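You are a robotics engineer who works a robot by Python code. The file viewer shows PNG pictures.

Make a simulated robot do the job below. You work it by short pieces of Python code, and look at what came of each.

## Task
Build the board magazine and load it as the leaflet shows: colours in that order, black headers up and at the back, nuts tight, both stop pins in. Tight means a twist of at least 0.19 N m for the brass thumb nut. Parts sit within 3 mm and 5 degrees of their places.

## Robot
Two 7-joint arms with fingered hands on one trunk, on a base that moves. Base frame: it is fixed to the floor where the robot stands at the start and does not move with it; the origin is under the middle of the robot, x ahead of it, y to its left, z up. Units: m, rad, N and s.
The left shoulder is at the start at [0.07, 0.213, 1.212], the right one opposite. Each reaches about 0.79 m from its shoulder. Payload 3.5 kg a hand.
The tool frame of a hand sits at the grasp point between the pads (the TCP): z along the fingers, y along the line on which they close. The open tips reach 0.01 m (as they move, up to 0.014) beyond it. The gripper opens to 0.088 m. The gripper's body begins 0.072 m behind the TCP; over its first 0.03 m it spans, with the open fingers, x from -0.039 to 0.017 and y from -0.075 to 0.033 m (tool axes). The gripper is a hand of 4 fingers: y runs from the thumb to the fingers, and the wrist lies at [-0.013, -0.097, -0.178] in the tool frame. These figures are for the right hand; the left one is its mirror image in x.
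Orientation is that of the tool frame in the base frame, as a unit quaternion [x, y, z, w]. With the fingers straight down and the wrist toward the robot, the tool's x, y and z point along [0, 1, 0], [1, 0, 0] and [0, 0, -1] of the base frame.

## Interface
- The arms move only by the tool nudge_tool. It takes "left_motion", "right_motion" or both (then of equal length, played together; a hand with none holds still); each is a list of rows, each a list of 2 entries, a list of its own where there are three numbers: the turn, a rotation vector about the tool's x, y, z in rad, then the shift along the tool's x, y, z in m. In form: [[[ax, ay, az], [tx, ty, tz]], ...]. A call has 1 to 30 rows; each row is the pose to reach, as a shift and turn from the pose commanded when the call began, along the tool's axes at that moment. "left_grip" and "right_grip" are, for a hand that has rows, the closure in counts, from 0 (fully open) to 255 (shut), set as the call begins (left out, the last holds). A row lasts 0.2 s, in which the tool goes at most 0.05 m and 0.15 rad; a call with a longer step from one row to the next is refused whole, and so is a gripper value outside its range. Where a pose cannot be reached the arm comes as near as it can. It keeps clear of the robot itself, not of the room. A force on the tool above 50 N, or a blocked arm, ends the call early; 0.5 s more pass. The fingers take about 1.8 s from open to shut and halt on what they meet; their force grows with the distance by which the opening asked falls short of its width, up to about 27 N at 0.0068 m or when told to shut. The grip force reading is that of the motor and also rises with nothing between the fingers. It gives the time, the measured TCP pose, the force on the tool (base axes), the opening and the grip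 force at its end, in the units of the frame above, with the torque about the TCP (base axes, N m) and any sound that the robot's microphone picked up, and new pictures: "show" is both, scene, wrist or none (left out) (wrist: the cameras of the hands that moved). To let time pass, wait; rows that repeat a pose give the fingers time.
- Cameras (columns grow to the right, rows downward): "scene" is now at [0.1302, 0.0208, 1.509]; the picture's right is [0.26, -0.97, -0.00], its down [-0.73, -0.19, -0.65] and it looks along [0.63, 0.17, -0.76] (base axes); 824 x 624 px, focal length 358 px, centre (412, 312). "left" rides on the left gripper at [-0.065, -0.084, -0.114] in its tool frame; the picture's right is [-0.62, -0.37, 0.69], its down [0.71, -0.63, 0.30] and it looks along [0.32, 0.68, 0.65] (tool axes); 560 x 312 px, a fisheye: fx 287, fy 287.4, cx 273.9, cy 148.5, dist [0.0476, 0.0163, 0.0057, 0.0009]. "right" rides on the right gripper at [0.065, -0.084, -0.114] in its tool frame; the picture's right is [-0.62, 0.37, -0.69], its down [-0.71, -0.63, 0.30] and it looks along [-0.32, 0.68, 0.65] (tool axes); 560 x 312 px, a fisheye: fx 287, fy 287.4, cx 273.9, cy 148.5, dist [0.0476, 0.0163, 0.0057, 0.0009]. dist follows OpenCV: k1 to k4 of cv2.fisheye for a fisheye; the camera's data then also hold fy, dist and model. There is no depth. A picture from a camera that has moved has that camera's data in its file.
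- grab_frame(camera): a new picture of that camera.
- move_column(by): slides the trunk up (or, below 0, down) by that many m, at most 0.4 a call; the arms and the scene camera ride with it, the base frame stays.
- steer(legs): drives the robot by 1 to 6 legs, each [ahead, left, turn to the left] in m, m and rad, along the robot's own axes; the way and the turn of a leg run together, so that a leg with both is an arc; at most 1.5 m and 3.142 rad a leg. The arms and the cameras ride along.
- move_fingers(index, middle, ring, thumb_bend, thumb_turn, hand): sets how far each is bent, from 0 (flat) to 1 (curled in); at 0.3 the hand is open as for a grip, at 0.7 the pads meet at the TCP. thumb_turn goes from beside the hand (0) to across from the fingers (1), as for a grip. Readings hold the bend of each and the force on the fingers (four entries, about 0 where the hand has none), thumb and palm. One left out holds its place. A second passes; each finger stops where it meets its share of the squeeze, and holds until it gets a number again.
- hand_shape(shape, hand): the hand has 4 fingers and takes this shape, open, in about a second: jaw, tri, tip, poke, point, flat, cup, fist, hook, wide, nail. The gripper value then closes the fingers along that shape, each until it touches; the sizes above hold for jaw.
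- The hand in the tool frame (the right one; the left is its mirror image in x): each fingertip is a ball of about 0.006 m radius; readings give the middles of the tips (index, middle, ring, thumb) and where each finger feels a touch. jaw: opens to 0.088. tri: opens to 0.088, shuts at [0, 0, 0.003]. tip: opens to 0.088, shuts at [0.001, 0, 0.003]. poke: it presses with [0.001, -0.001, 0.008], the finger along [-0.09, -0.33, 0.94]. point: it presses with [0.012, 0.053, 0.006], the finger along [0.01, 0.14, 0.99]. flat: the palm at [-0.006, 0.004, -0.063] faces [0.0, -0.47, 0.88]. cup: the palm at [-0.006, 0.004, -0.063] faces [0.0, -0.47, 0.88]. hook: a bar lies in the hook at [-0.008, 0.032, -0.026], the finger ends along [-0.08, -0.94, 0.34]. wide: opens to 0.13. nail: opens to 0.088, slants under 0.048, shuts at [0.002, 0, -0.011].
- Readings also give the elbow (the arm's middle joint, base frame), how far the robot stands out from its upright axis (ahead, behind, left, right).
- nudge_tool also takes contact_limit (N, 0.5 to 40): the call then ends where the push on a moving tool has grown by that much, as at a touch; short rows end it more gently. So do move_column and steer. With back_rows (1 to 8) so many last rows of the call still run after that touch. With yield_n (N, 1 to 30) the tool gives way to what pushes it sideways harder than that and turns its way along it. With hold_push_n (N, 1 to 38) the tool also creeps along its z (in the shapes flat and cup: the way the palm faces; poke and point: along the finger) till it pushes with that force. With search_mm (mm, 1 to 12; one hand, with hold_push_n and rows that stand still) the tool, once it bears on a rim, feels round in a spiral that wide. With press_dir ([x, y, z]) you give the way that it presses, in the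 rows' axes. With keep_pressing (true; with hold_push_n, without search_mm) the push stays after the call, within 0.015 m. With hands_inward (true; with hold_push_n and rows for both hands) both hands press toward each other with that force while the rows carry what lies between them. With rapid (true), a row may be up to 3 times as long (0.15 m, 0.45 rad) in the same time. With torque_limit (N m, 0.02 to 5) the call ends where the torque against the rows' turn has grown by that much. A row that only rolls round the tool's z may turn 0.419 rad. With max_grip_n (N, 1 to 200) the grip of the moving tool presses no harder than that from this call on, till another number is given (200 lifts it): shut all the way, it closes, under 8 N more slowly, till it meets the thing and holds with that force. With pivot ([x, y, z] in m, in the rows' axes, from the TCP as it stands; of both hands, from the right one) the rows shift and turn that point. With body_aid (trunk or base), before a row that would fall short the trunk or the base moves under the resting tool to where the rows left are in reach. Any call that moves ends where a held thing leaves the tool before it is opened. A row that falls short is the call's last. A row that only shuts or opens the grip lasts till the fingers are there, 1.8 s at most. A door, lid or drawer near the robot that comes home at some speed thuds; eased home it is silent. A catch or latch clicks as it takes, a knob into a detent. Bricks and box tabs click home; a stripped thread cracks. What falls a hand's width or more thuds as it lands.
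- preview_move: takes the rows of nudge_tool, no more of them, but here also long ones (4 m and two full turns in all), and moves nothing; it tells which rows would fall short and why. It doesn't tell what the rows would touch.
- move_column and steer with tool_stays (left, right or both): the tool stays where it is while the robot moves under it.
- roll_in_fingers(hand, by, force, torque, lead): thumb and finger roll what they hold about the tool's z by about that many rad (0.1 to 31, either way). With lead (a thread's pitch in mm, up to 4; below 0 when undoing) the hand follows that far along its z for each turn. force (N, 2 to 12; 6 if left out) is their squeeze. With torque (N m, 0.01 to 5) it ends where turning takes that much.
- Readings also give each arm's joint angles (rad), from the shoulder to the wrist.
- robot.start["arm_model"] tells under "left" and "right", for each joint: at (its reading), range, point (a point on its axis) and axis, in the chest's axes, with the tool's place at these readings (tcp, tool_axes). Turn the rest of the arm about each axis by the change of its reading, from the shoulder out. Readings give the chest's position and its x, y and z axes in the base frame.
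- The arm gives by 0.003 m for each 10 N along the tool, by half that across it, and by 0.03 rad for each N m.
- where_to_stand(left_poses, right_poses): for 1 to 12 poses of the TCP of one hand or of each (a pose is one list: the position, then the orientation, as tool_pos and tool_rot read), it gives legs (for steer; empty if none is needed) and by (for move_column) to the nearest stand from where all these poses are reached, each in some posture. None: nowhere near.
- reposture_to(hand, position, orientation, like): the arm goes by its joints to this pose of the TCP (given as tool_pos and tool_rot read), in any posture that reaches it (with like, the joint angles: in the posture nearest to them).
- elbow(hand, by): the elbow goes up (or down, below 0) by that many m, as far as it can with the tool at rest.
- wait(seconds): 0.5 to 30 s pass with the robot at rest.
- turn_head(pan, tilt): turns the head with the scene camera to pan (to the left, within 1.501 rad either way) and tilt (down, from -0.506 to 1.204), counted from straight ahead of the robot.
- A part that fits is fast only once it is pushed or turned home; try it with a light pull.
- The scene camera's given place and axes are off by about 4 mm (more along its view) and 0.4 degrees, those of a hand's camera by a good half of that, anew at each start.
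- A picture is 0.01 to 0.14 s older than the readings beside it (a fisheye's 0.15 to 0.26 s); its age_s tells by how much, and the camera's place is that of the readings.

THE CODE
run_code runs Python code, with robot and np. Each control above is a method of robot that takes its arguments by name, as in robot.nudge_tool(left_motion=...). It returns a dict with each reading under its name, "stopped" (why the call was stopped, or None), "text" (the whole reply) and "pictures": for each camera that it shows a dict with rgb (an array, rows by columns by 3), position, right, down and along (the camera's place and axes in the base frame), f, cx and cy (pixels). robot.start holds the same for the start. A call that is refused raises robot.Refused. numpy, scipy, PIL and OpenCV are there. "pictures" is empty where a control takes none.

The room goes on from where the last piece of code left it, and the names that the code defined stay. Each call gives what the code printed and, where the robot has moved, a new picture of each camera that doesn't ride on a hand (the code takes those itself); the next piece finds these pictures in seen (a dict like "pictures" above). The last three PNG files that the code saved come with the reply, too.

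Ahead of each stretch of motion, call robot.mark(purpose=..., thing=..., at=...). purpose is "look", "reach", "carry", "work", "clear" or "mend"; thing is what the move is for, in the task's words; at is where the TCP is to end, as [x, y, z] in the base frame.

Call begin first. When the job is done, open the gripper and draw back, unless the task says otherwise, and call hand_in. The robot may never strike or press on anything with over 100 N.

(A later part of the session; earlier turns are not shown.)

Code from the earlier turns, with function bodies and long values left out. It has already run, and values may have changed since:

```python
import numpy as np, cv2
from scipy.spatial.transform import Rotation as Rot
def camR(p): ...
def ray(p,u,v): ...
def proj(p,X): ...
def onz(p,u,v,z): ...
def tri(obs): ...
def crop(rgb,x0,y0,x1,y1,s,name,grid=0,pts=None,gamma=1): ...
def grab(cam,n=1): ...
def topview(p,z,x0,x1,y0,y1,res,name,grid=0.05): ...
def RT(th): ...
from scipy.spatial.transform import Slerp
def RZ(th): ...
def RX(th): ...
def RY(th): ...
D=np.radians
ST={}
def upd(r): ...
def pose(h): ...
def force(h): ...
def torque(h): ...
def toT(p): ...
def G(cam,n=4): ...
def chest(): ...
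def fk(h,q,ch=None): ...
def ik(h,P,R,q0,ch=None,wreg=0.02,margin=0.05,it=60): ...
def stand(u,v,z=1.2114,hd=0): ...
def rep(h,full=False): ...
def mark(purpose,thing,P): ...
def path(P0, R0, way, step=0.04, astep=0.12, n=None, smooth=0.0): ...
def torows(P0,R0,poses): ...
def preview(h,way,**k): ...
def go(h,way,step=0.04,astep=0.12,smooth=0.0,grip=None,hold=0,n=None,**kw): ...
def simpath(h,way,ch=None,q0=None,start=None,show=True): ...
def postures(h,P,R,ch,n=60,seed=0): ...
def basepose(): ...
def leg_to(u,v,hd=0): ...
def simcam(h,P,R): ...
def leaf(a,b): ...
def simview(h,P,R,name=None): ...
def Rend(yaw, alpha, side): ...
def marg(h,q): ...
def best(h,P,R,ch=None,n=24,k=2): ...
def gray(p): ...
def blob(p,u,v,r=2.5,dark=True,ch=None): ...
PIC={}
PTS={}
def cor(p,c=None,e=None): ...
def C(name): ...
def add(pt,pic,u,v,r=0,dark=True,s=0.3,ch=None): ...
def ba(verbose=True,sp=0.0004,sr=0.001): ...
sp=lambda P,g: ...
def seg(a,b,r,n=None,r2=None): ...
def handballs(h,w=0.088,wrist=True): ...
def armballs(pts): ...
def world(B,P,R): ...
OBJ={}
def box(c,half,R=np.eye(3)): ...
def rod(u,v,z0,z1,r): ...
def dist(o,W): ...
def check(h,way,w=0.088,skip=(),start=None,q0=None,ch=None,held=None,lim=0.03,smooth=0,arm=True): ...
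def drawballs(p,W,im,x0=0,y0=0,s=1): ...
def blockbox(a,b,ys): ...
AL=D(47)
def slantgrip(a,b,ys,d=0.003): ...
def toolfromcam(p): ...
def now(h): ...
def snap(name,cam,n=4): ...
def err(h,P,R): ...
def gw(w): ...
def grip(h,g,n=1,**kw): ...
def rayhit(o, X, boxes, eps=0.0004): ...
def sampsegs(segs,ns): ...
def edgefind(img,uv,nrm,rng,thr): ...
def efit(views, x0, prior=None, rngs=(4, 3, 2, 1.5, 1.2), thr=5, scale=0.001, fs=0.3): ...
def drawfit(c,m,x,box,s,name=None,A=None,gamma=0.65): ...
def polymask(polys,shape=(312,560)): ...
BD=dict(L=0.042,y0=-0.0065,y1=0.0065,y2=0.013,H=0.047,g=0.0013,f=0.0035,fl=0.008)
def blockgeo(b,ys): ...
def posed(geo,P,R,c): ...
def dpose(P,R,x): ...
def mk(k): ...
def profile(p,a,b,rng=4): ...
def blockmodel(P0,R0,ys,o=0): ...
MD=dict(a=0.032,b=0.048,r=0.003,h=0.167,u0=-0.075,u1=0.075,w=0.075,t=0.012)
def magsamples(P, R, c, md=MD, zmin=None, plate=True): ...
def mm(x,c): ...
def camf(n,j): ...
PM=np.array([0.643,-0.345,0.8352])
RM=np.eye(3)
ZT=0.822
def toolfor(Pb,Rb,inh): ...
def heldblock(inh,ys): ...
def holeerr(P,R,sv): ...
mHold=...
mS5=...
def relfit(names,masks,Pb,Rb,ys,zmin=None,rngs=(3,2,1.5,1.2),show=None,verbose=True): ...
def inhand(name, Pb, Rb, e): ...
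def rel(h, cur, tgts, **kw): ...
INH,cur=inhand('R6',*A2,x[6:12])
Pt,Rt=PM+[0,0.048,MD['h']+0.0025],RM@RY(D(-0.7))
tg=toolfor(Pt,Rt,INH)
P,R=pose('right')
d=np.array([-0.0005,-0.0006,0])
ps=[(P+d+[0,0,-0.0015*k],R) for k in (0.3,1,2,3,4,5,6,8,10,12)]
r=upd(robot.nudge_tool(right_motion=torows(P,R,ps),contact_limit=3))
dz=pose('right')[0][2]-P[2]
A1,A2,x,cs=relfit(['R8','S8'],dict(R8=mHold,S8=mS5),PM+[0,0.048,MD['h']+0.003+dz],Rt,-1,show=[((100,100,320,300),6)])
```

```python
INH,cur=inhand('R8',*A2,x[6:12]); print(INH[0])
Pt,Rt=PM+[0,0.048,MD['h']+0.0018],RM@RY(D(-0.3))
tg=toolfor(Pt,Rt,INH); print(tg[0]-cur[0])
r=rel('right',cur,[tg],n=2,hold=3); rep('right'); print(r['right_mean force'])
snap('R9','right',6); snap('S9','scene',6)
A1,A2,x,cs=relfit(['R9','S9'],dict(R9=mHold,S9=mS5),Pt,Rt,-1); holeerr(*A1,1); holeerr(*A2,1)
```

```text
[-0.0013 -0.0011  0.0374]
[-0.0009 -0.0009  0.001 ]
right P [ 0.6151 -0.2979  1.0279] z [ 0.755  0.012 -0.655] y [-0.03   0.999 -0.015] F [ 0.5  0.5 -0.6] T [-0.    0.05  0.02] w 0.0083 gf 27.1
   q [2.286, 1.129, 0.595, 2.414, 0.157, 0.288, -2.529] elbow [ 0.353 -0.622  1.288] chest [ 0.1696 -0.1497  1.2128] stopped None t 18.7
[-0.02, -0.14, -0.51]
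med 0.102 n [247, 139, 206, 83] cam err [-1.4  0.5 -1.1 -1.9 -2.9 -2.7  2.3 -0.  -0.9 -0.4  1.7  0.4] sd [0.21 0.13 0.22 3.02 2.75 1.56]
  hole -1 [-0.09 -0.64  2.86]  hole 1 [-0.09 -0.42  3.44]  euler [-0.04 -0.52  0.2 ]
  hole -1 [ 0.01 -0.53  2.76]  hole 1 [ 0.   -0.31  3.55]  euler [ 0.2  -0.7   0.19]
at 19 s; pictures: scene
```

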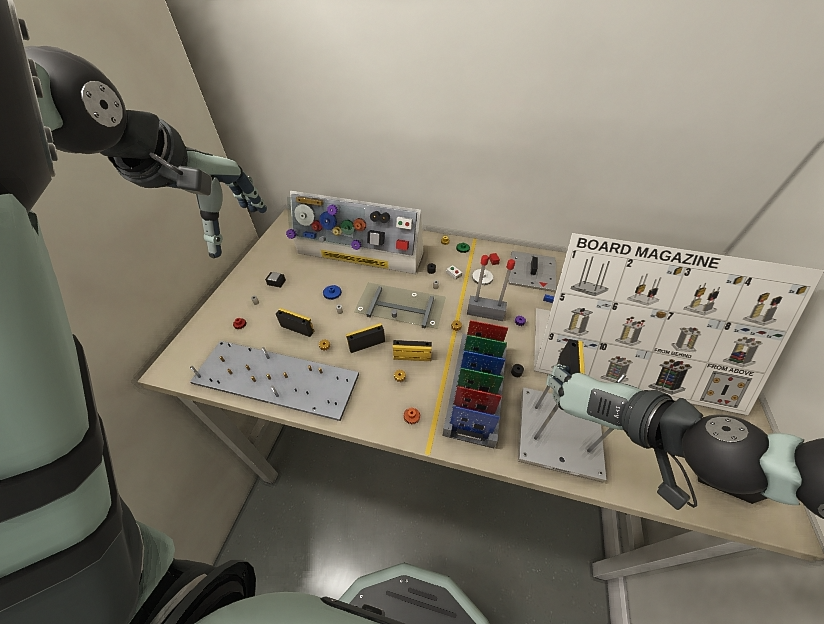

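```python
def lower(h,depths,d=(0,0,0),lim=2.5,**kw):
    P,R=pose(h); d=np.array(d)
    ps=[(P+d+[0,0,-k*0.001],R) for k in depths]
    r=upd(robot.nudge_tool(**{h+'_motion':torows(P,R,ps)},contact_limit=lim,**kw)); rep(h); now(h); print('moved',(pose(h)[0]-P)*1000); return pose(h)[0]-P
mv=lower('right',[0.8,1.6,2.4,3.2,4,4.8,5.6,7,9,12,15],(0,0.0003,0))
snap('R10','right',6); snap('S10','scene',6)
A1,A2,x,cs=relfit(['R10','S10'],dict(R10=mHold,S10=mS5),PM+[0,0.048,MD['h']+0.003+mv[2]],Rt,-1,show=[((100,100,320,300),6)]); holeerr(*A1,1); holeerr(*A2,1)
```

```text
right P [ 0.6164 -0.2984  1.0139] z [ 0.755  0.012 -0.655] y [-0.03   0.999 -0.015] F [-0.2  0.1 -1.4] T [ 0.02  0.02 -0.01] w 0.0081 gf 27.1
   q [2.224, 1.119, 0.583, 2.398, 0.101, 0.305, -2.585] elbow [ 0.36  -0.622  1.281] chest [ 0.1694 -0.1497  1.2128] stopped None t 21.2
moved [  1.2581   0.4987 -13.8871]
med 0.112 n [235, 142, 207, 76] cam err [-2.2  0.1  0.6 -0.6 -4.6 -2.7  7.9 -2.5  3.8  4.1 10.5 -0.5] sd [0.2  0.11 0.2  2.66 2.43 1.61]
  hole -1 [ 0.9   0.1  -9.27]  hole 1 [ 0.88 -0.27 -7.51]  euler [ 1.37 -1.57 -0.33]
  hole -1 [ 0.66 -0.03 -9.38]  hole 1 [ 0.63 -0.34 -7.54]  euler [ 1.48 -1.65 -0.28]
at 21 s; pictures: scene, a.png
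```

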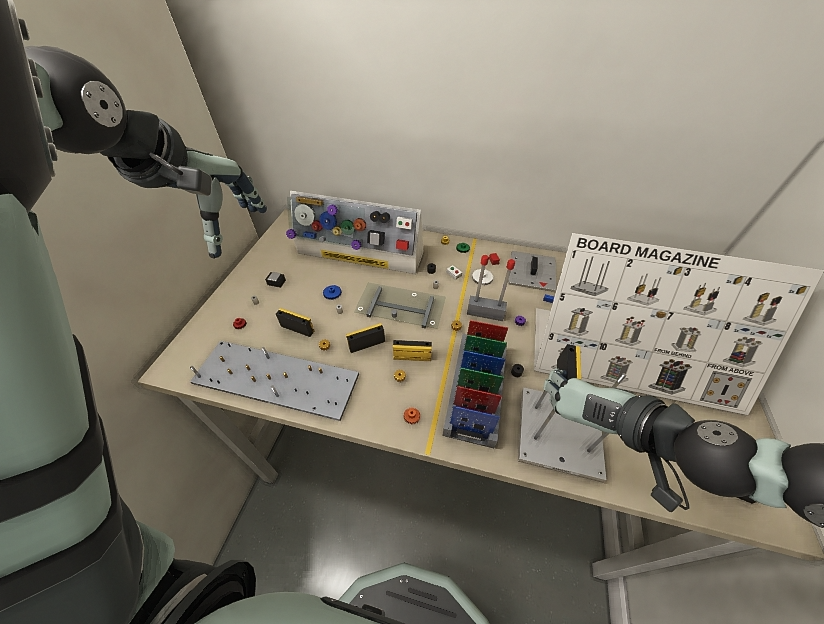

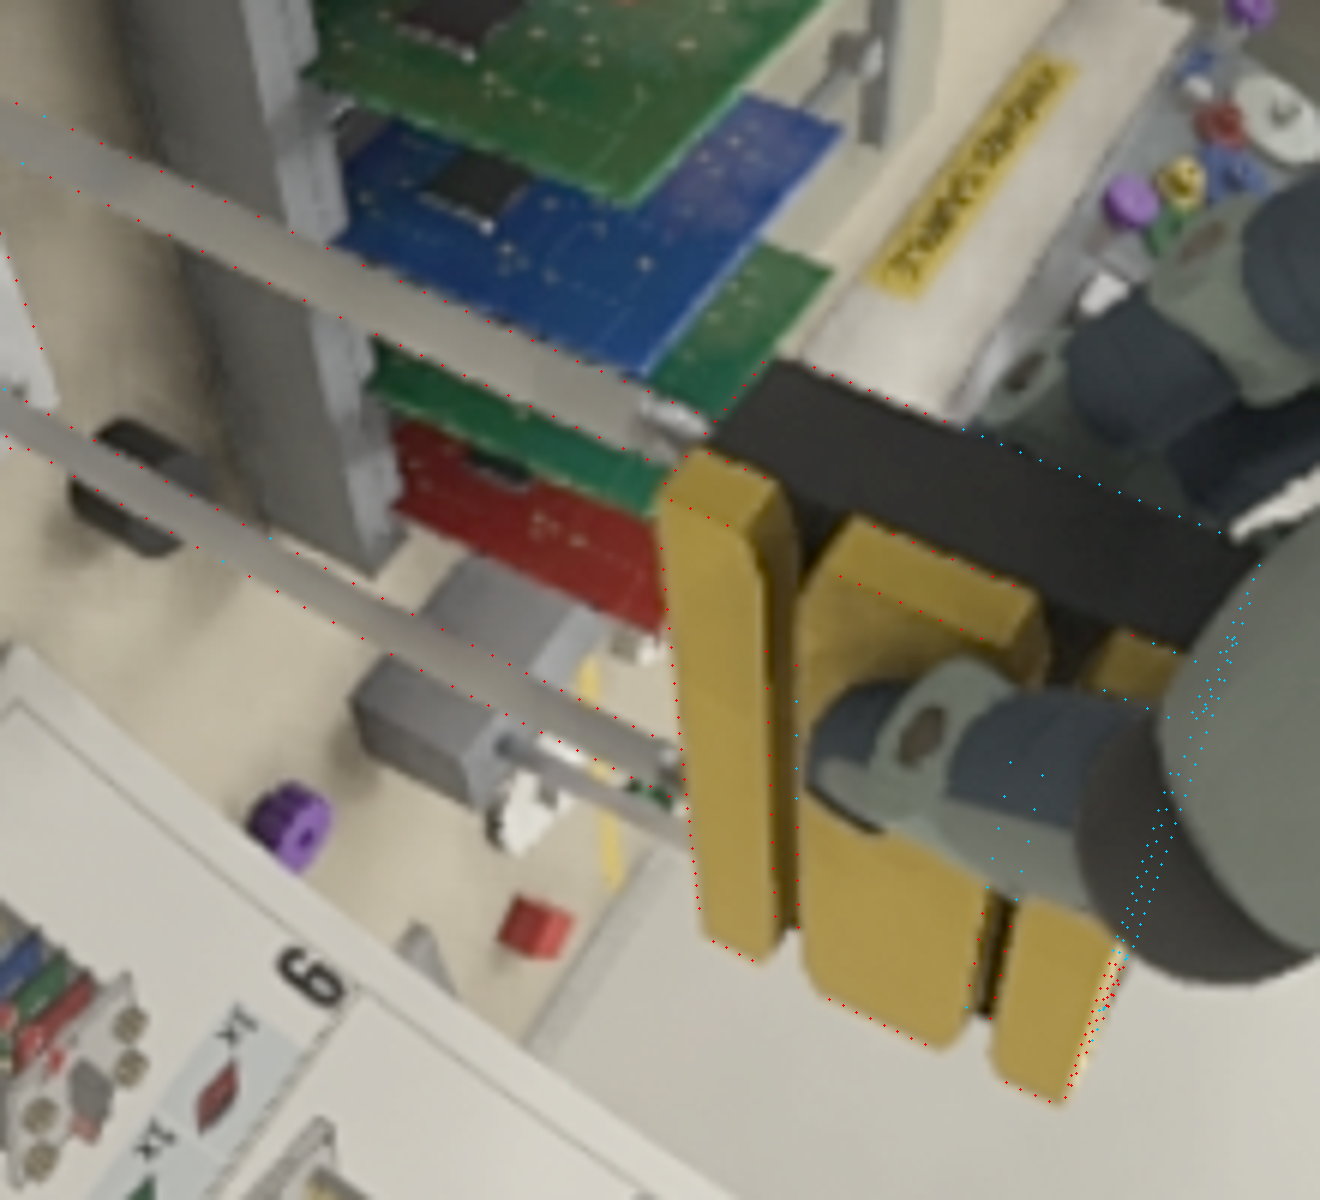

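```python
INH,cur=inhand('R10',*A2,x[6:12]); print(INH[0])
Rt=RM@RX(D(0.4))@RY(D(-0.3))
tgs=[toolfor(PM+[0,0.048,z],Rt,INH) for z in (0.145,-0.004)]
print(tgs[0][0]-cur[0])
r=rel('right',cur,tgs,step=0.006,contact_limit=7); rep('right'); print(r['right_finger forces'])
snap('R11','right',6); snap('S11','scene',4)
crop(PIC['R11']['rgb'],100,60,400,312,4,'a.png',grid=20,gamma=0.7)
```

```text
[-0.002  -0.0007  0.0377]
[-0.0001  0.0005 -0.0111]
STOPPED stopped in row 27 (right hand): the force on the tool changed by as much as was asked; the commanded pose now lies on the row's line, as far along as the tool got
right P [ 0.6158 -0.2974  0.8609] z [ 0.743  0.009 -0.67 ] y [-0.038  0.999 -0.029] F [1.  1.1 2.4] T [-0.01  0.   -0.02] w 0.0083 gf 26.7
   q [1.623, 0.925, 0.569, 2.107, -0.389, 0.332, -2.941] elbow [ 0.424 -0.592  1.197] chest [ 0.1687 -0.149   1.2111] stopped stopped in row 27 (right hand): the force on the tool changed by as much as was asked; the commanded pose now lies on the row's line, as far along as the tool got t 28.4
[16.7, 7.0, 4.1, 0.1, 27.6, 0.1]
at 28 s; pictures: scene, a.png
```

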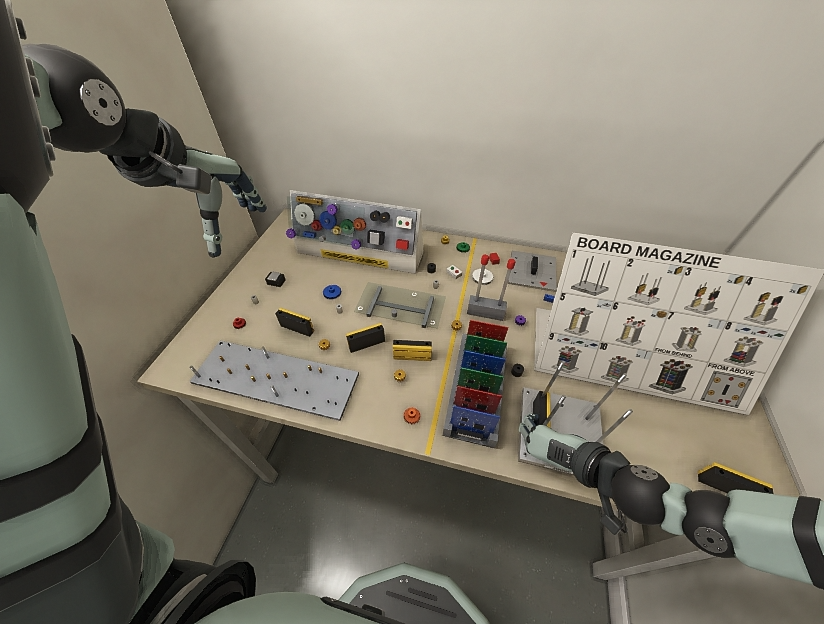

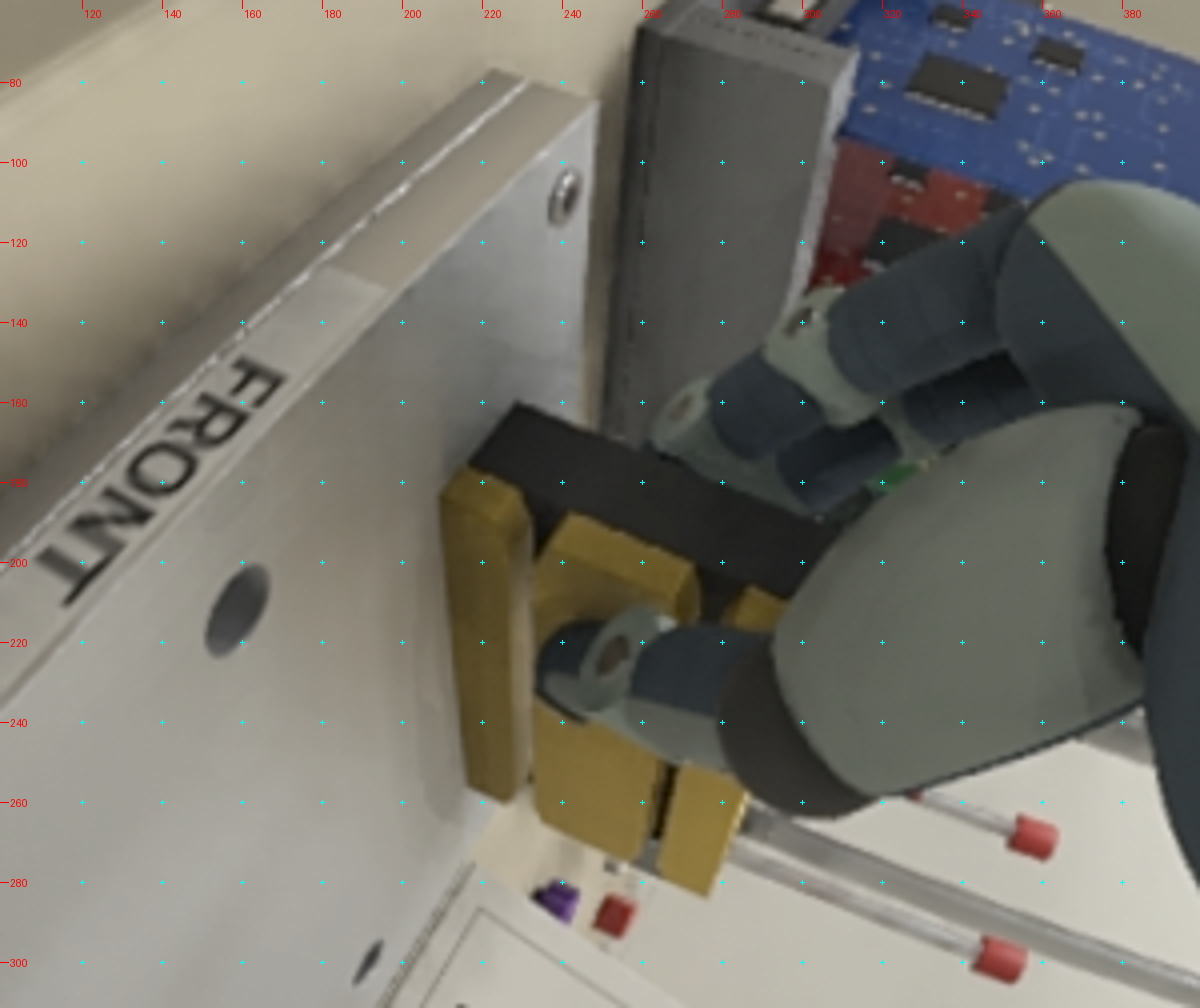

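```python
def fitblock(names,Pb,Rb,ys,masks={},rngs=(4,3,2,1.5,1.2),flat=True,show=None):
    cs=[C(q) for q in names]
    pr=(lambda x:np.r_[x[3:5]/0.002,x[2]/0.002]) if flat else None
    m=blockmodel(Pb,Rb,ys)
    x,info=efit([(c,m,masks.get(q),1) for c,q in zip(cs,names)],np.zeros(6),prior=pr,rngs=rngs)
    P,R=dpose(Pb,Rb,x); print('block',P,np.degrees(Rot.from_matrix(R).as_euler('xyz')).round(2),'med',round(info['med'],3),info['n'])
    if show: drawfit(cs[0],m,x,*show,'a.png',info['A'][0])
    return P,R
def gpose(g):
    a,b=PTS['g%sa'%g],PTS['g%sb'%g]; P=(a+b)/2; P[2]=ZT; return P,RZ(np.arctan2(*(b-a)[1::-1]))
ZT=0.821
P5,R5_=fitblock(['S1','S2','S0'],*gpose('5'),1)
def slant2(Pb,Rb,ys,d=0.004,z=0.0255):
    yaw=np.arctan2(Rb[1,0],Rb[0,0]); P=Pb+RZ(yaw)@[-0.032+d,0.0033*ys,z]; return P,Rend(yaw,AL,1)
OBJ['g5']=box(P5+R5_@[0,0.0033,0.024],[0.042,0.01,0.024],R5_)
OBJ['colL']=box(PM+[0,0.0448,0.024],[0.042,0.01,0.024])
Pg,Rg=slant2(P5,R5_,1); print(Pg)
P,R=now('right'); sl=Slerp([0,1],Rot.from_matrix([R,Rg]))
W2=(Pg-0.035*Rg[:,2]+[0,0,0.012],Rg)
way=[(P+[-0.045,0,0.02],R),(np.array([0.545,-0.38,0.905]),sl(0.3).as_matrix()),(np.array([0.575,-0.50,0.91]),sl(0.8).as_matrix()),W2]
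q=check('right',way,w=0.05,smooth=0.8)
check('right',[(Pg,Rg)],w=0.05,start=W2,q0=q)
print(preview('right',way))
```

```text
block [ 0.607  -0.6288  0.8195] [   0.06    0.08 -101.39] med 0.101 [179, 181, 195]
[ 0.6157 -0.602   0.845 ]
ik err 0.0375 q [ 1.36  0.9   0.73  1.89 -1.42  1.79 -2.95]
    colL (0.0107, 0.02, [0.0, -0.031, -0.005])
    rodFR (0.0125, 0.57, [-0.026, 0.043, -0.035])
    base (0.0165, 0.02, [0.005, 0.031, 0.003])
    rodFL (0.0181, 0.18, [-0.023, 0.031, 0.003])
    g5 (0.0193, 1.0, [0.005, 0.031, 0.003])
    table (0.0293, 0.02, [0.005, 0.031, 0.003])
ik err 0.0486 q [ 1.17  0.93  0.85  1.79 -1.42  1.67 -2.95]
    table (0.0108, 1.0, [0.005, 0.031, 0.003])
    g5 (0.0137, 1.0, [0.001, -0.031, -0.018])
    rodFR (0.0295, 0.2, [-0.013, -0.097, -0.178])
right hand would fall short: row 2, 3 (row 2: joint 5, 7 at its end (1 is at the shoulder); short by 0.051 m and 0.314 rad; another posture of the arm reaches the last pose; with body_aid the robot looks for a place from which the rows are in reach)
right fingertips at the last pose, as now bent (base frame): [[0.793, -0.325, 0.875], [0.794, -0.334, 0.886], [0.796, -0.342, 0.899], [0.768, -0.332, 0.879]]
at 28 s; pictures: scene
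```

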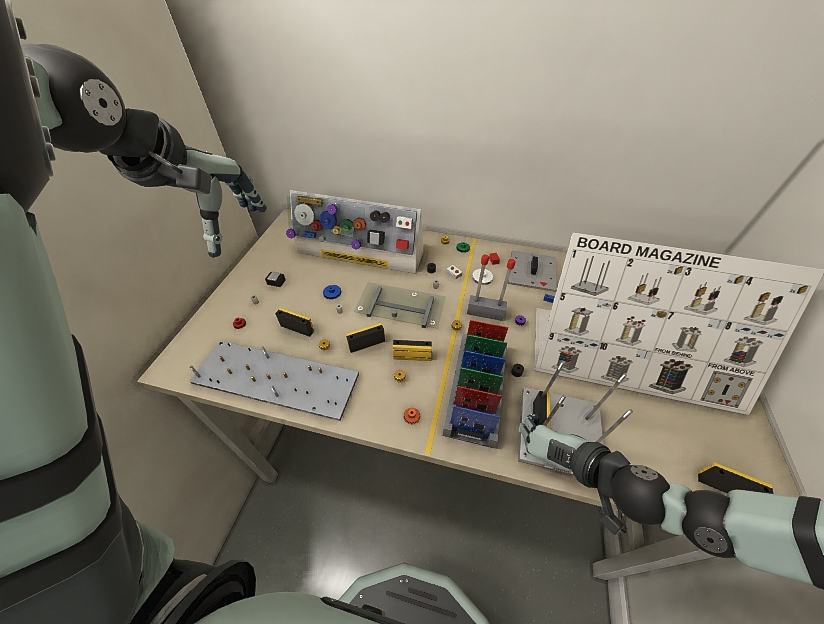

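```python
for nm,(P_,R_) in(('grasp',(Pg,Rg)),('pre',W2),('back',way[0]),('mid',way[1]),('mid2',way[2])):
    print(nm); o=postures('right',P_,R_,chest(),50)
    last=None
    for q,pts in o:
        if last is None or np.linalg.norm(q-last)>0.35: print('   ',q.round(2),pts[3].round(2),round(marg('right',q),2)); last=q
```

```text
grasp
    [ 0.2   0.65  2.52  1.7  -1.36  1.21  2.33] [ 0.3  -0.53  0.98] 0.05
    [ 0.38  0.94  2.11  1.75 -1.08  1.42  2.95] [ 0.32 -0.59  1.04] 0.06
    [ 0.41  1.03  2.09  1.8  -0.7   1.45 -2.95] [ 0.31 -0.6   1.06] 0.05
    [ 0.41  1.07  2.13  1.83 -0.43  1.46 -2.71] [ 0.31 -0.61  1.07] 0.29
    [ 0.48  1.09  2.23  1.82  0.44  1.46 -1.98] [ 0.32 -0.61  1.08] 0.34
    [ 0.77  1.04  2.    1.74  1.15  1.41 -1.28] [ 0.36 -0.6   1.1 ] 0.32
    [ 1.02  1.01  1.68  1.71  1.32  1.32 -0.98] [ 0.39 -0.6   1.12] 0.15
    [ 1.58  0.78  0.81  1.72  1.28  1.02 -0.5 ] [ 0.46 -0.56  1.19] 0.18
    [ 1.62 -0.33 -0.55  1.82  0.44  0.44  0.42] [ 0.52 -0.28  1.2 ] 0.07
    [ 1.7   0.62  0.53  1.73  1.19  0.89 -0.34] [ 0.48 -0.53  1.22] 0.28
    [ 1.72 -0.15 -0.32  1.81  0.61  0.49  0.27] [ 0.53 -0.33  1.23] 0.25
    [ 1.74  0.53  0.41  1.74  1.13  0.83 -0.26] [ 0.49 -0.51  1.23] 0.33
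    [ 1.74 -0.1  -0.27  1.81  0.66  0.51  0.23] [ 0.53 -0.34  1.23] 0.3
    [1.79 0.18 0.01 1.78 0.88 0.63 0.01] [ 0.52 -0.42  1.25] 0.58
pre
    [ 0.34  0.99  2.52  1.92  0.45  1.59 -2.17] [ 0.31 -0.6   1.05] 0.05
    [ 0.37  1.03  2.4   1.93  0.15  1.59 -2.37] [ 0.31 -0.61  1.06] 0.17
    [ 0.5   1.07  2.11  1.93 -0.39  1.59 -2.72] [ 0.32 -0.61  1.07] 0.29
    [ 0.62  1.06  1.9   1.9  -0.74  1.6  -2.95] [ 0.34 -0.61  1.08] 0.05
    [ 0.83  1.    1.56  1.83 -1.3   1.65  2.95] [ 0.37 -0.6   1.09] 0.05
    [ 1.73  0.64  0.68  1.81  1.42  0.87 -0.26] [ 0.48 -0.53  1.23] 0.05
    [ 1.79 -0.35 -0.44  1.92  0.48  0.41  0.36] [ 0.51 -0.28  1.25] 0.05
    [ 1.81  0.53  0.5   1.83  1.31  0.79 -0.19] [ 0.49 -0.5   1.25] 0.16
    [ 1.8  -0.34 -0.42  1.92  0.49  0.41  0.35] [ 0.52 -0.28  1.25] 0.06
    [ 1.83  0.5   0.46  1.83  1.27  0.77 -0.17] [ 0.5  -0.49  1.25] 0.19
    [ 1.82 -0.29 -0.36  1.92  0.55  0.42  0.32] [ 0.52 -0.29  1.26] 0.11
    [ 1.85  0.45  0.39  1.84  1.23  0.74 -0.14] [ 0.5  -0.48  1.26] 0.24
    [ 1.86 -0.17 -0.23  1.91  0.67  0.46  0.24] [ 0.52 -0.32  1.27] 0.23
    [1.9  0.16 0.09 1.88 0.98 0.58 0.03] [ 0.52 -0.41  1.28] 0.49
back
    [ 1.78  0.18 -0.3   2.24 -1.42  0.55 -2.87] [ 0.52 -0.43  1.24] 0.05
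    [ 1.83  0.59  0.02  2.27 -0.93  0.46 -2.95] [ 0.48 -0.53  1.25] 0.05
mid
mid2
    [ 0.33  1.18  2.33  2.33  0.41  1.57 -2.18] [ 0.29 -0.63  1.09] 0.19
    [ 0.64  1.25  1.91  2.33  0.12  1.56 -2.28] [ 0.31 -0.64  1.12] 0.18
    [ 1.44  1.18  0.87  2.32 -0.51  1.57 -2.51] [ 0.36 -0.63  1.17] 0.19
    [ 1.72  0.88  0.31  2.3  -1.17  1.61 -2.72] [ 0.43 -0.59  1.21] 0.21
    [ 1.91 -0.35 -0.1   2.31  0.93  0.84  0.49] [ 0.51 -0.27  1.28] 0.05
    [1.89 0.12 0.27 2.29 1.42 0.93 0.36] [ 0.52 -0.39  1.28] 0.05
    [ 1.91 -0.3  -0.06  2.31  0.98  0.85  0.48] [ 0.51 -0.28  1.28] 0.1
    [ 1.91 -0.02  0.16  2.3   1.27  0.9   0.39] [ 0.52 -0.36  1.28] 0.2
at 28 s; pictures: none, as the robot has not moved
```

```python
Rmid=Rend(D(-50),D(25),1)
for nm,way in {
 'A':[(P+[-0.035,0,0.03],R),(np.array([0.585,-0.32,1.03]),Rend(D(-5),D(38),1)),(np.array([0.62,-0.46,1.06]),Rend(D(-50),D(20),1)),(np.array([0.63,-0.58,0.97]),Rend(D(-95),D(30),1)),W2],
 'B':[(P+[-0.035,0,0.03],R),(np.array([0.575,-0.33,0.98]),Rend(D(-5),D(32),1)),(np.array([0.58,-0.46,1.02]),Rend(D(-40),D(15),1)),(np.array([0.62,-0.57,0.96]),Rend(D(-95),D(25),1)),W2],
 'C':[(P+[-0.04,0,0.025],R),(np.array([0.56,-0.36,0.92]),Rend(D(0),D(25),1)),(np.array([0.57,-0.48,0.93]),Rend(D(-30),D(10),1)),(np.array([0.62,-0.57,0.93]),Rend(D(-95),D(22),1)),W2]}.items():
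    print(nm); q=check('right',way,w=0.05,smooth=0.8); print(preview('right',way).split('\n')[0])
```

```text
A
ik err 0.0002 q [ 1.86  0.42  0.37  1.84  1.21  0.72 -0.13]
    rodFL (0.0059, 0.22, [-0.023, 0.031, 0.003])
    colL (0.0106, 0.01, [0.001, -0.031, -0.011])
    rodFR (0.0186, 1.0, 'arm')
    base (0.0189, 0.01, [0.005, 0.031, 0.003])
    g5 (0.0193, 1.0, [0.005, 0.031, 0.003])
every row is in reach
B
ik err 0.0002 q [ 1.82  0.5   0.47  1.83  1.28  0.77 -0.17]
    rodFL (0.0026, 0.2, [-0.023, 0.031, 0.003])
    rodFR (0.0031, 0.36, [-0.023, 0.031, 0.003])
    colL (0.0106, 0.02, [0.001, -0.031, -0.011])
    base (0.0189, 0.02, [0.005, 0.031, 0.003])
    g5 (0.0193, 1.0, [0.005, 0.031, 0.003])
every row is in reach
C
ik err 0.0002 q [ 1.85  0.44  0.39  1.84  1.23  0.73 -0.14]
    rodFR (0.0056, 0.34, [-0.026, 0.043, -0.035])
    colL (0.0107, 0.01, [0.0, -0.031, -0.005])
    rodFL (0.0144, 0.13, [-0.023, 0.031, 0.003])
    base (0.0177, 0.01, [0.005, 0.031, 0.003])
    g5 (0.0193, 1.0, [0.005, 0.031, 0.003])
every row is in reach
at 28 s; pictures: scene
```

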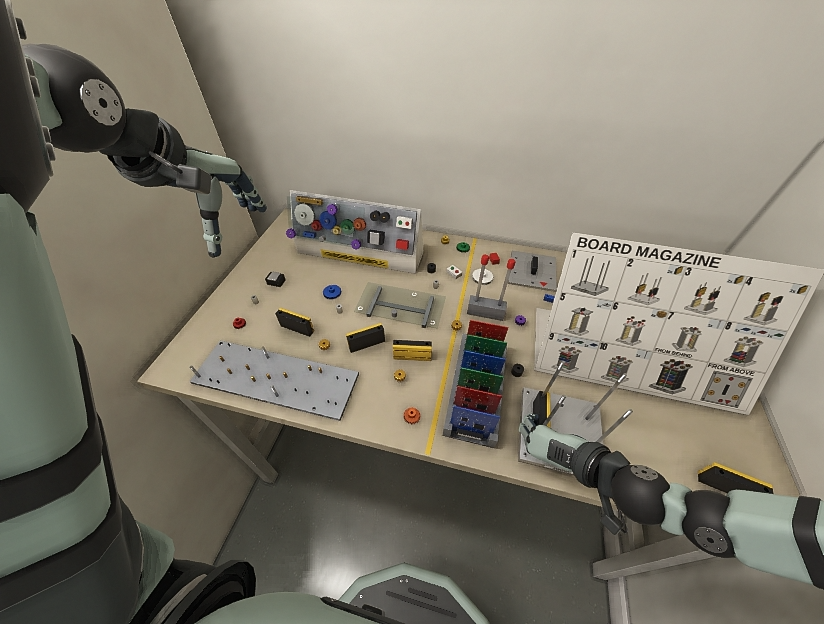

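```python
W2=(Pg-0.015*Rg[:,2]+[0,0,0.032],Rg)
way=[(P+[-0.05,0,0.02],R),(np.array([0.545,-0.36,0.91]),Rend(D(0),D(25),1)),(np.array([0.55,-0.48,0.925]),Rend(D(-25),D(10),1)),(np.array([0.61,-0.575,0.925]),Rend(D(-95),D(22),1)),W2]
q=check('right',way,w=0.05,smooth=0.8); t=preview('right',way).split('\n')[0]; print(t)
assert t.startswith('every')
mark('clear','guide block',way[0][0])
r=grip('right',gw(0.046)); rep('right')
mark('reach','guide block',Pg)
r=go('right',way,smooth=0.8,step=0.03,astep=0.12,hold=1); rep('right'); err('right',*W2)
snap('R12','right',6); snap('S12','scene',4)
crop(PIC['R12']['rgb'],0,0,400,312,3,'a.png',grid=20,gamma=0.7)
```

```text
ik err 0.0002 q [ 1.92  0.36  0.22  1.88  1.08  0.68 -0.11]
    colL (0.0107, 0.01, [0.0, -0.031, -0.005])
    base (0.0161, 0.01, [0.005, 0.031, 0.003])
    g5 (0.0188, 1.0, [0.005, 0.031, 0.003])
    rodFL (0.0212, 0.01, [0.0, -0.031, 0.002])
    rodFR (0.0246, 0.34, [-0.026, 0.043, -0.035])
    table (0.029, 0.01, [0.005, 0.031, 0.003])
every row is in reach
right P [ 0.6156 -0.2978  0.8608] z [ 0.743  0.009 -0.67 ] y [-0.038  0.999 -0.029] F [ 0.5  0.6 -0.1] T [-0.01 -0.03  0.01] w 0.0449 gf 0.0
   q [1.623, 0.925, 0.569, 2.107, -0.391, 0.332, -2.941] elbow [ 0.424 -0.592  1.197] chest [ 0.1687 -0.1492  1.2112] stopped None t 30.0
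right P [ 0.6176 -0.5906  0.8877] z [-0.148 -0.72  -0.678] y [ 0.98  -0.199 -0.002] F [0.5 0.  1.1] T [0.   0.   0.01] w 0.0453 gf 0.0
   q [1.869, 0.559, 0.452, 1.869, 1.272, 0.791, -0.215] elbow [ 0.485 -0.512  1.262] chest [ 0.1686 -0.1495  1.2105] stopped None t 35.6
err mm [-0.3  0.7  0.5] deg [-0.31  0.17 -0.08]
at 36 s; pictures: scene, a.png
```

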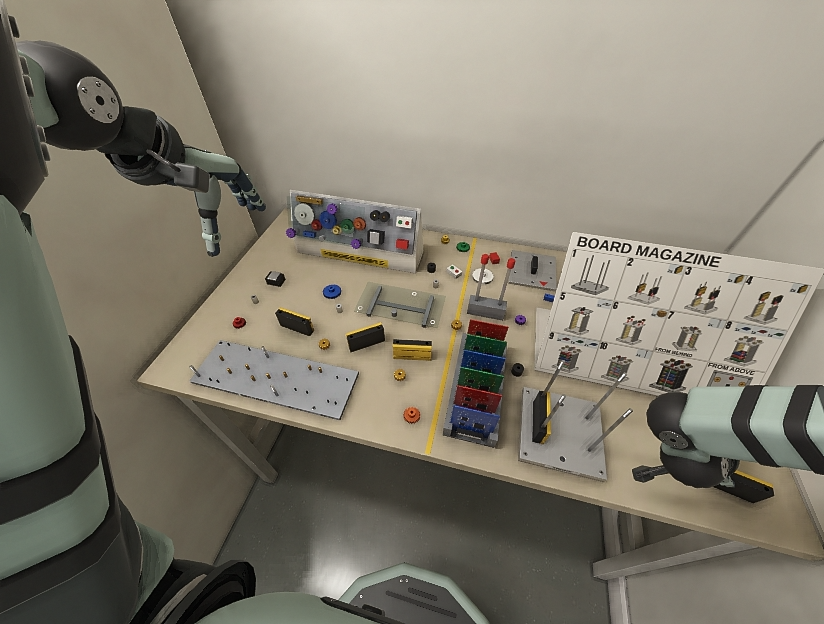

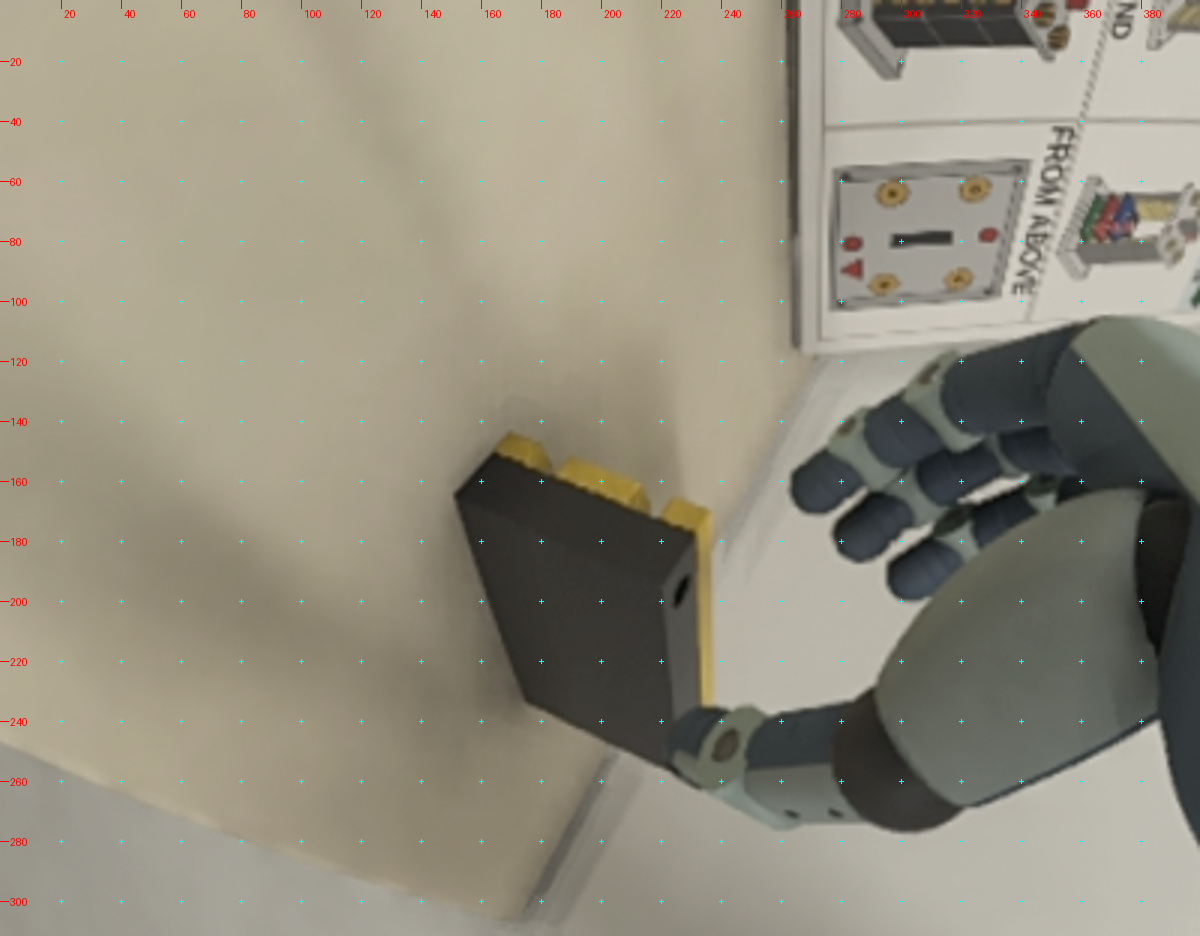

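```python
mHalf=polymask([[(260,160),(275,130),(360,100),(560,100),(560,312),(218,270),(218,232),(290,225),(292,190)]])
P5,R5_=fitblock(['R12'],P5,R5_,1,dict(R12=mHalf),rngs=(8,6,4,3,2,1.5,1.2),show=((130,120,260,280),7))
Pg,Rg=slant2(P5,R5_,1,z=0.0262); print(Pg)
print('in hand last',INH[0],np.degrees(Rot.from_matrix(Rend(0,AL,1)@INH[1]).as_euler('xyz')))
INH_slant=INH
```

```text
block [ 0.6068 -0.6286  0.8217] [  -0.12    0.32 -101.73] med 0.115 [156]
[ 0.6157 -0.6018  0.8479]
in hand last [-0.002  -0.0007  0.0377] [ 2.1483  0.6406 -1.8683]
at 36 s; pictures: a.png
```

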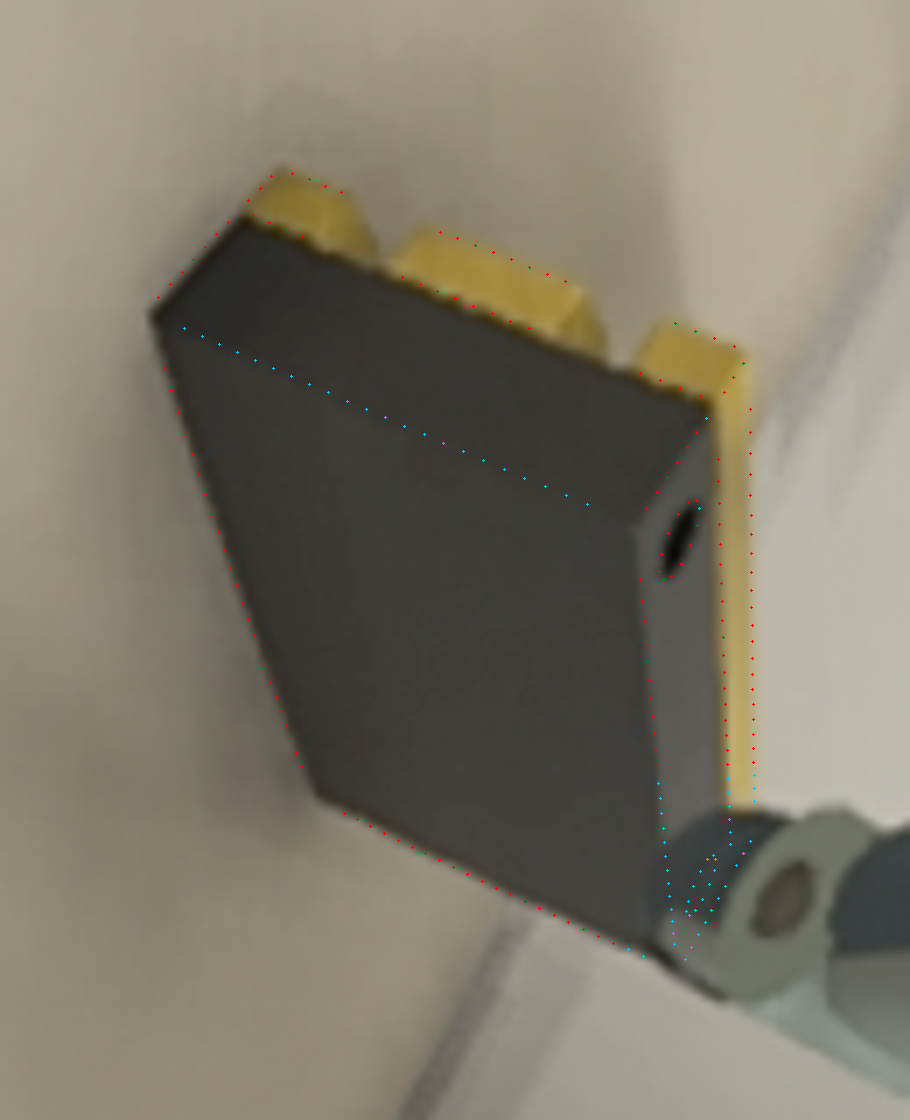

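```python
Pg[2]=0.847
r=go('right',[(Pg,Rg)],step=0.018); now('right'); err('right',Pg,Rg)
r=grip('right',255); rep('right'); print(r['right_finger forces'],r['right_touch'])
P,R=now('right')
inh=(INH_slant[0]+INH_slant[1]@[0,-0.0066,0],INH_slant[1])
Ph,Rh=toolfor(PM+[0,-0.048,0.1652+0.009],RM,inh); print(Ph)
way=[(P+[0,0,0.05],R),(np.array([0.625,-0.57,0.99]),Rend(D(-85),D(35),1)),(np.array([0.62,-0.49,1.07]),Rend(D(-40),D(33),1)),(Ph+[0,-0.02,0.02],Rend(D(-5),D(45),1)),(Ph,Rh)]
OBJ.pop('g5',None)
check('right',way,w=0.019,held=heldblock(inh,1),smooth=0.8,skip=['table']); print(preview('right',way).split('\n')[0])
```

```text
err mm [ 1.2  1.5 -1.9] deg [-0.15  0.02  0.13]
right P [ 0.6164 -0.6008  0.8473] z [-0.145 -0.72  -0.679] y [ 0.98  -0.197 -0.001] F [ 1.4 -0.6  2.1] T [-0.02  0.02  0.  ] w 0.012 gf 26.3
   q [1.751, 0.545, 0.419, 1.761, 1.157, 0.836, -0.257] elbow [ 0.491 -0.51   1.23 ] chest [ 0.1686 -0.1493  1.2105] stopped None t 38.7
[16.5, 6.9, 4.4, 0.0, 27.1, 0.1] [[0.0076, 0.0094, 0.0036], [-0.0078, 0.0084, 0.0031], [-0.023, 0.0068, 0.0014], [0.0009, -0.0109, 0.0019]]
[ 0.6138 -0.3857  1.0333]
ik err 0.0002 q [ 2.72  1.45  0.32  2.31  0.45 -0.04 -2.68]
    rodFR (0.0069, 1.0, [0.014, -0.004, 0.007])
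    rodBR (0.0069, 1.0, [-0.031, -0.006, 0.057])
every row is in reach
at 39 s; pictures: scene
```

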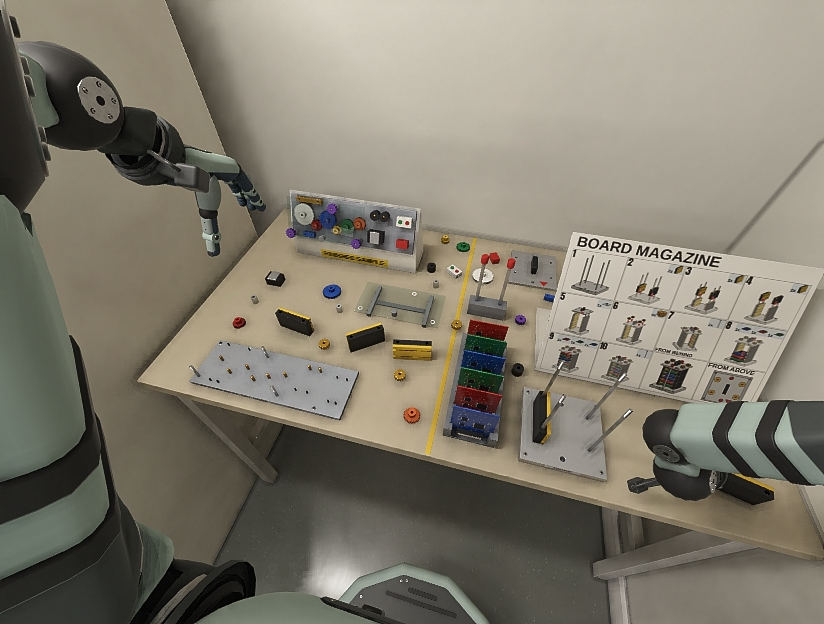

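```python
full=way+[(Ph-[0,0,0.176],Rh)]
check('right',full,w=0.019,smooth=0.0,skip=['table','rodFR','rodBR']); print(preview('right',full).split('\n')[0])
```

```text
ik err 0.0002 q [ 1.82  1.07  0.31  2.02 -0.42  0.06 -2.95]
    base (0.0093, 1.0, [0.005, 0.016, 0.003])
    colL (0.0298, 1.0, [-0.01, 0.037, -0.033])
every row is in reach
at 39 s; pictures: scene
```

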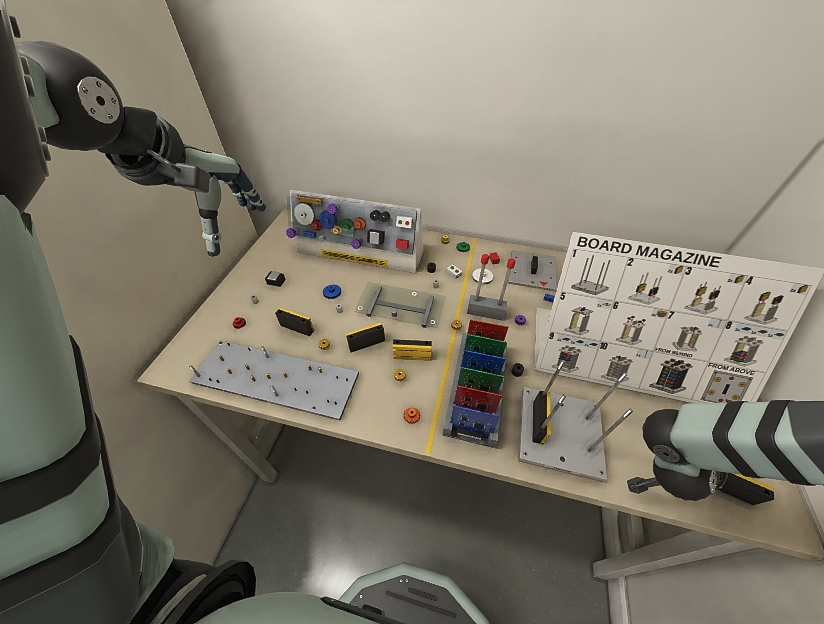

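```python
mark('carry','guide block',Ph-[0,0,0.174])
r=go('right',way,step=0.03,smooth=0.8,hold=3); rep('right'); print(r['right_mean force'],r['right_finger forces'])
snap('R13','right',6); snap('S13','scene',6); err('right',Ph,Rh)
P,R=PIC['R13']['tool']; Pb,Rb=P+R@inh[0],R@inh[1]
def handmask(name,h,w,grow=0.002,extra=None):
    p=C(name); W=world(handballs(h,w),*pose(h)); W=np.vstack([W,armballs(fk(h,ST[h+'_joint angles'])[2])]); m=np.zeros(p['rgb'].shape[:2],np.uint8)
    for b in W:
        c=(b[:3]-p['position'])@camR(p)
        if c[2]<0.06: continue
        d=b[:3]-p['position']; d/=np.linalg.norm(d); e1=np.cross(d,[0,0,1.]); e1/=np.linalg.norm(e1); e2=np.cross(d,e1); th=np.linspace(0,6.283,16)
        uv=proj(p,b[:3]+(b[3]+grow)*(np.outer(np.cos(th),e1)+np.outer(np.sin(th),e2)))
        if np.abs(uv).max()<5000: cv2.fillConvexPoly(m,uv.round().astype(np.int32),1)
    return m
mS=handmask('S13','right',0.019)
A1,A2,x,cs=relfit(['R13','S13'],dict(R13=mHold,S13=mS),Pb,Rb,1,zmin={1:0.048},show=[((0,20,320,312),5),((515,330,670,490),8)]); holeerr(*A1,-1); holeerr(*A2,-1)
```

```text
right P [ 0.6131 -0.3857  1.0314] z [ 0.737 -0.    -0.676] y [-0.032  0.999 -0.035] F [ 0.1 -0.1 -1.3] T [ 0.01 -0.   -0.03] w 0.0108 gf 26.7
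   q [2.58, 1.515, 0.501, 2.323, 0.518, -0.026, -2.697] elbow [ 0.269 -0.656  1.227] chest [ 0.1686 -0.15    1.2122] stopped None t 43.1
[0.14, 0.21, -1.01] [15.4, 7.8, 3.4, 0.0, 26.7, 0.0]
err mm [-3.3  0.1 -2. ] deg [ 0.25  0.2  -0.19]
med 0.124 n [359, 113, 320, 97] cam err [-1.   0.1 -1.4 -3.9 -1.9  0.8  2.6  0.4 -0.9 -1.2  2.1  0.2] sd [0.18 0.12 0.17 2.92 2.6  1.68]
  hole -1 [-7.61  1.55  6.66]  hole 1 [-7.68 -0.77  4.55]  euler [ 2.95  1.9  -2.08]
  hole -1 [-5.05  3.48  5.34]  hole 1 [-5.14  0.36  4.02]  euler [ 3.35  1.18 -2.8 ]
at 43 s; pictures: scene, a.png, b.png
```

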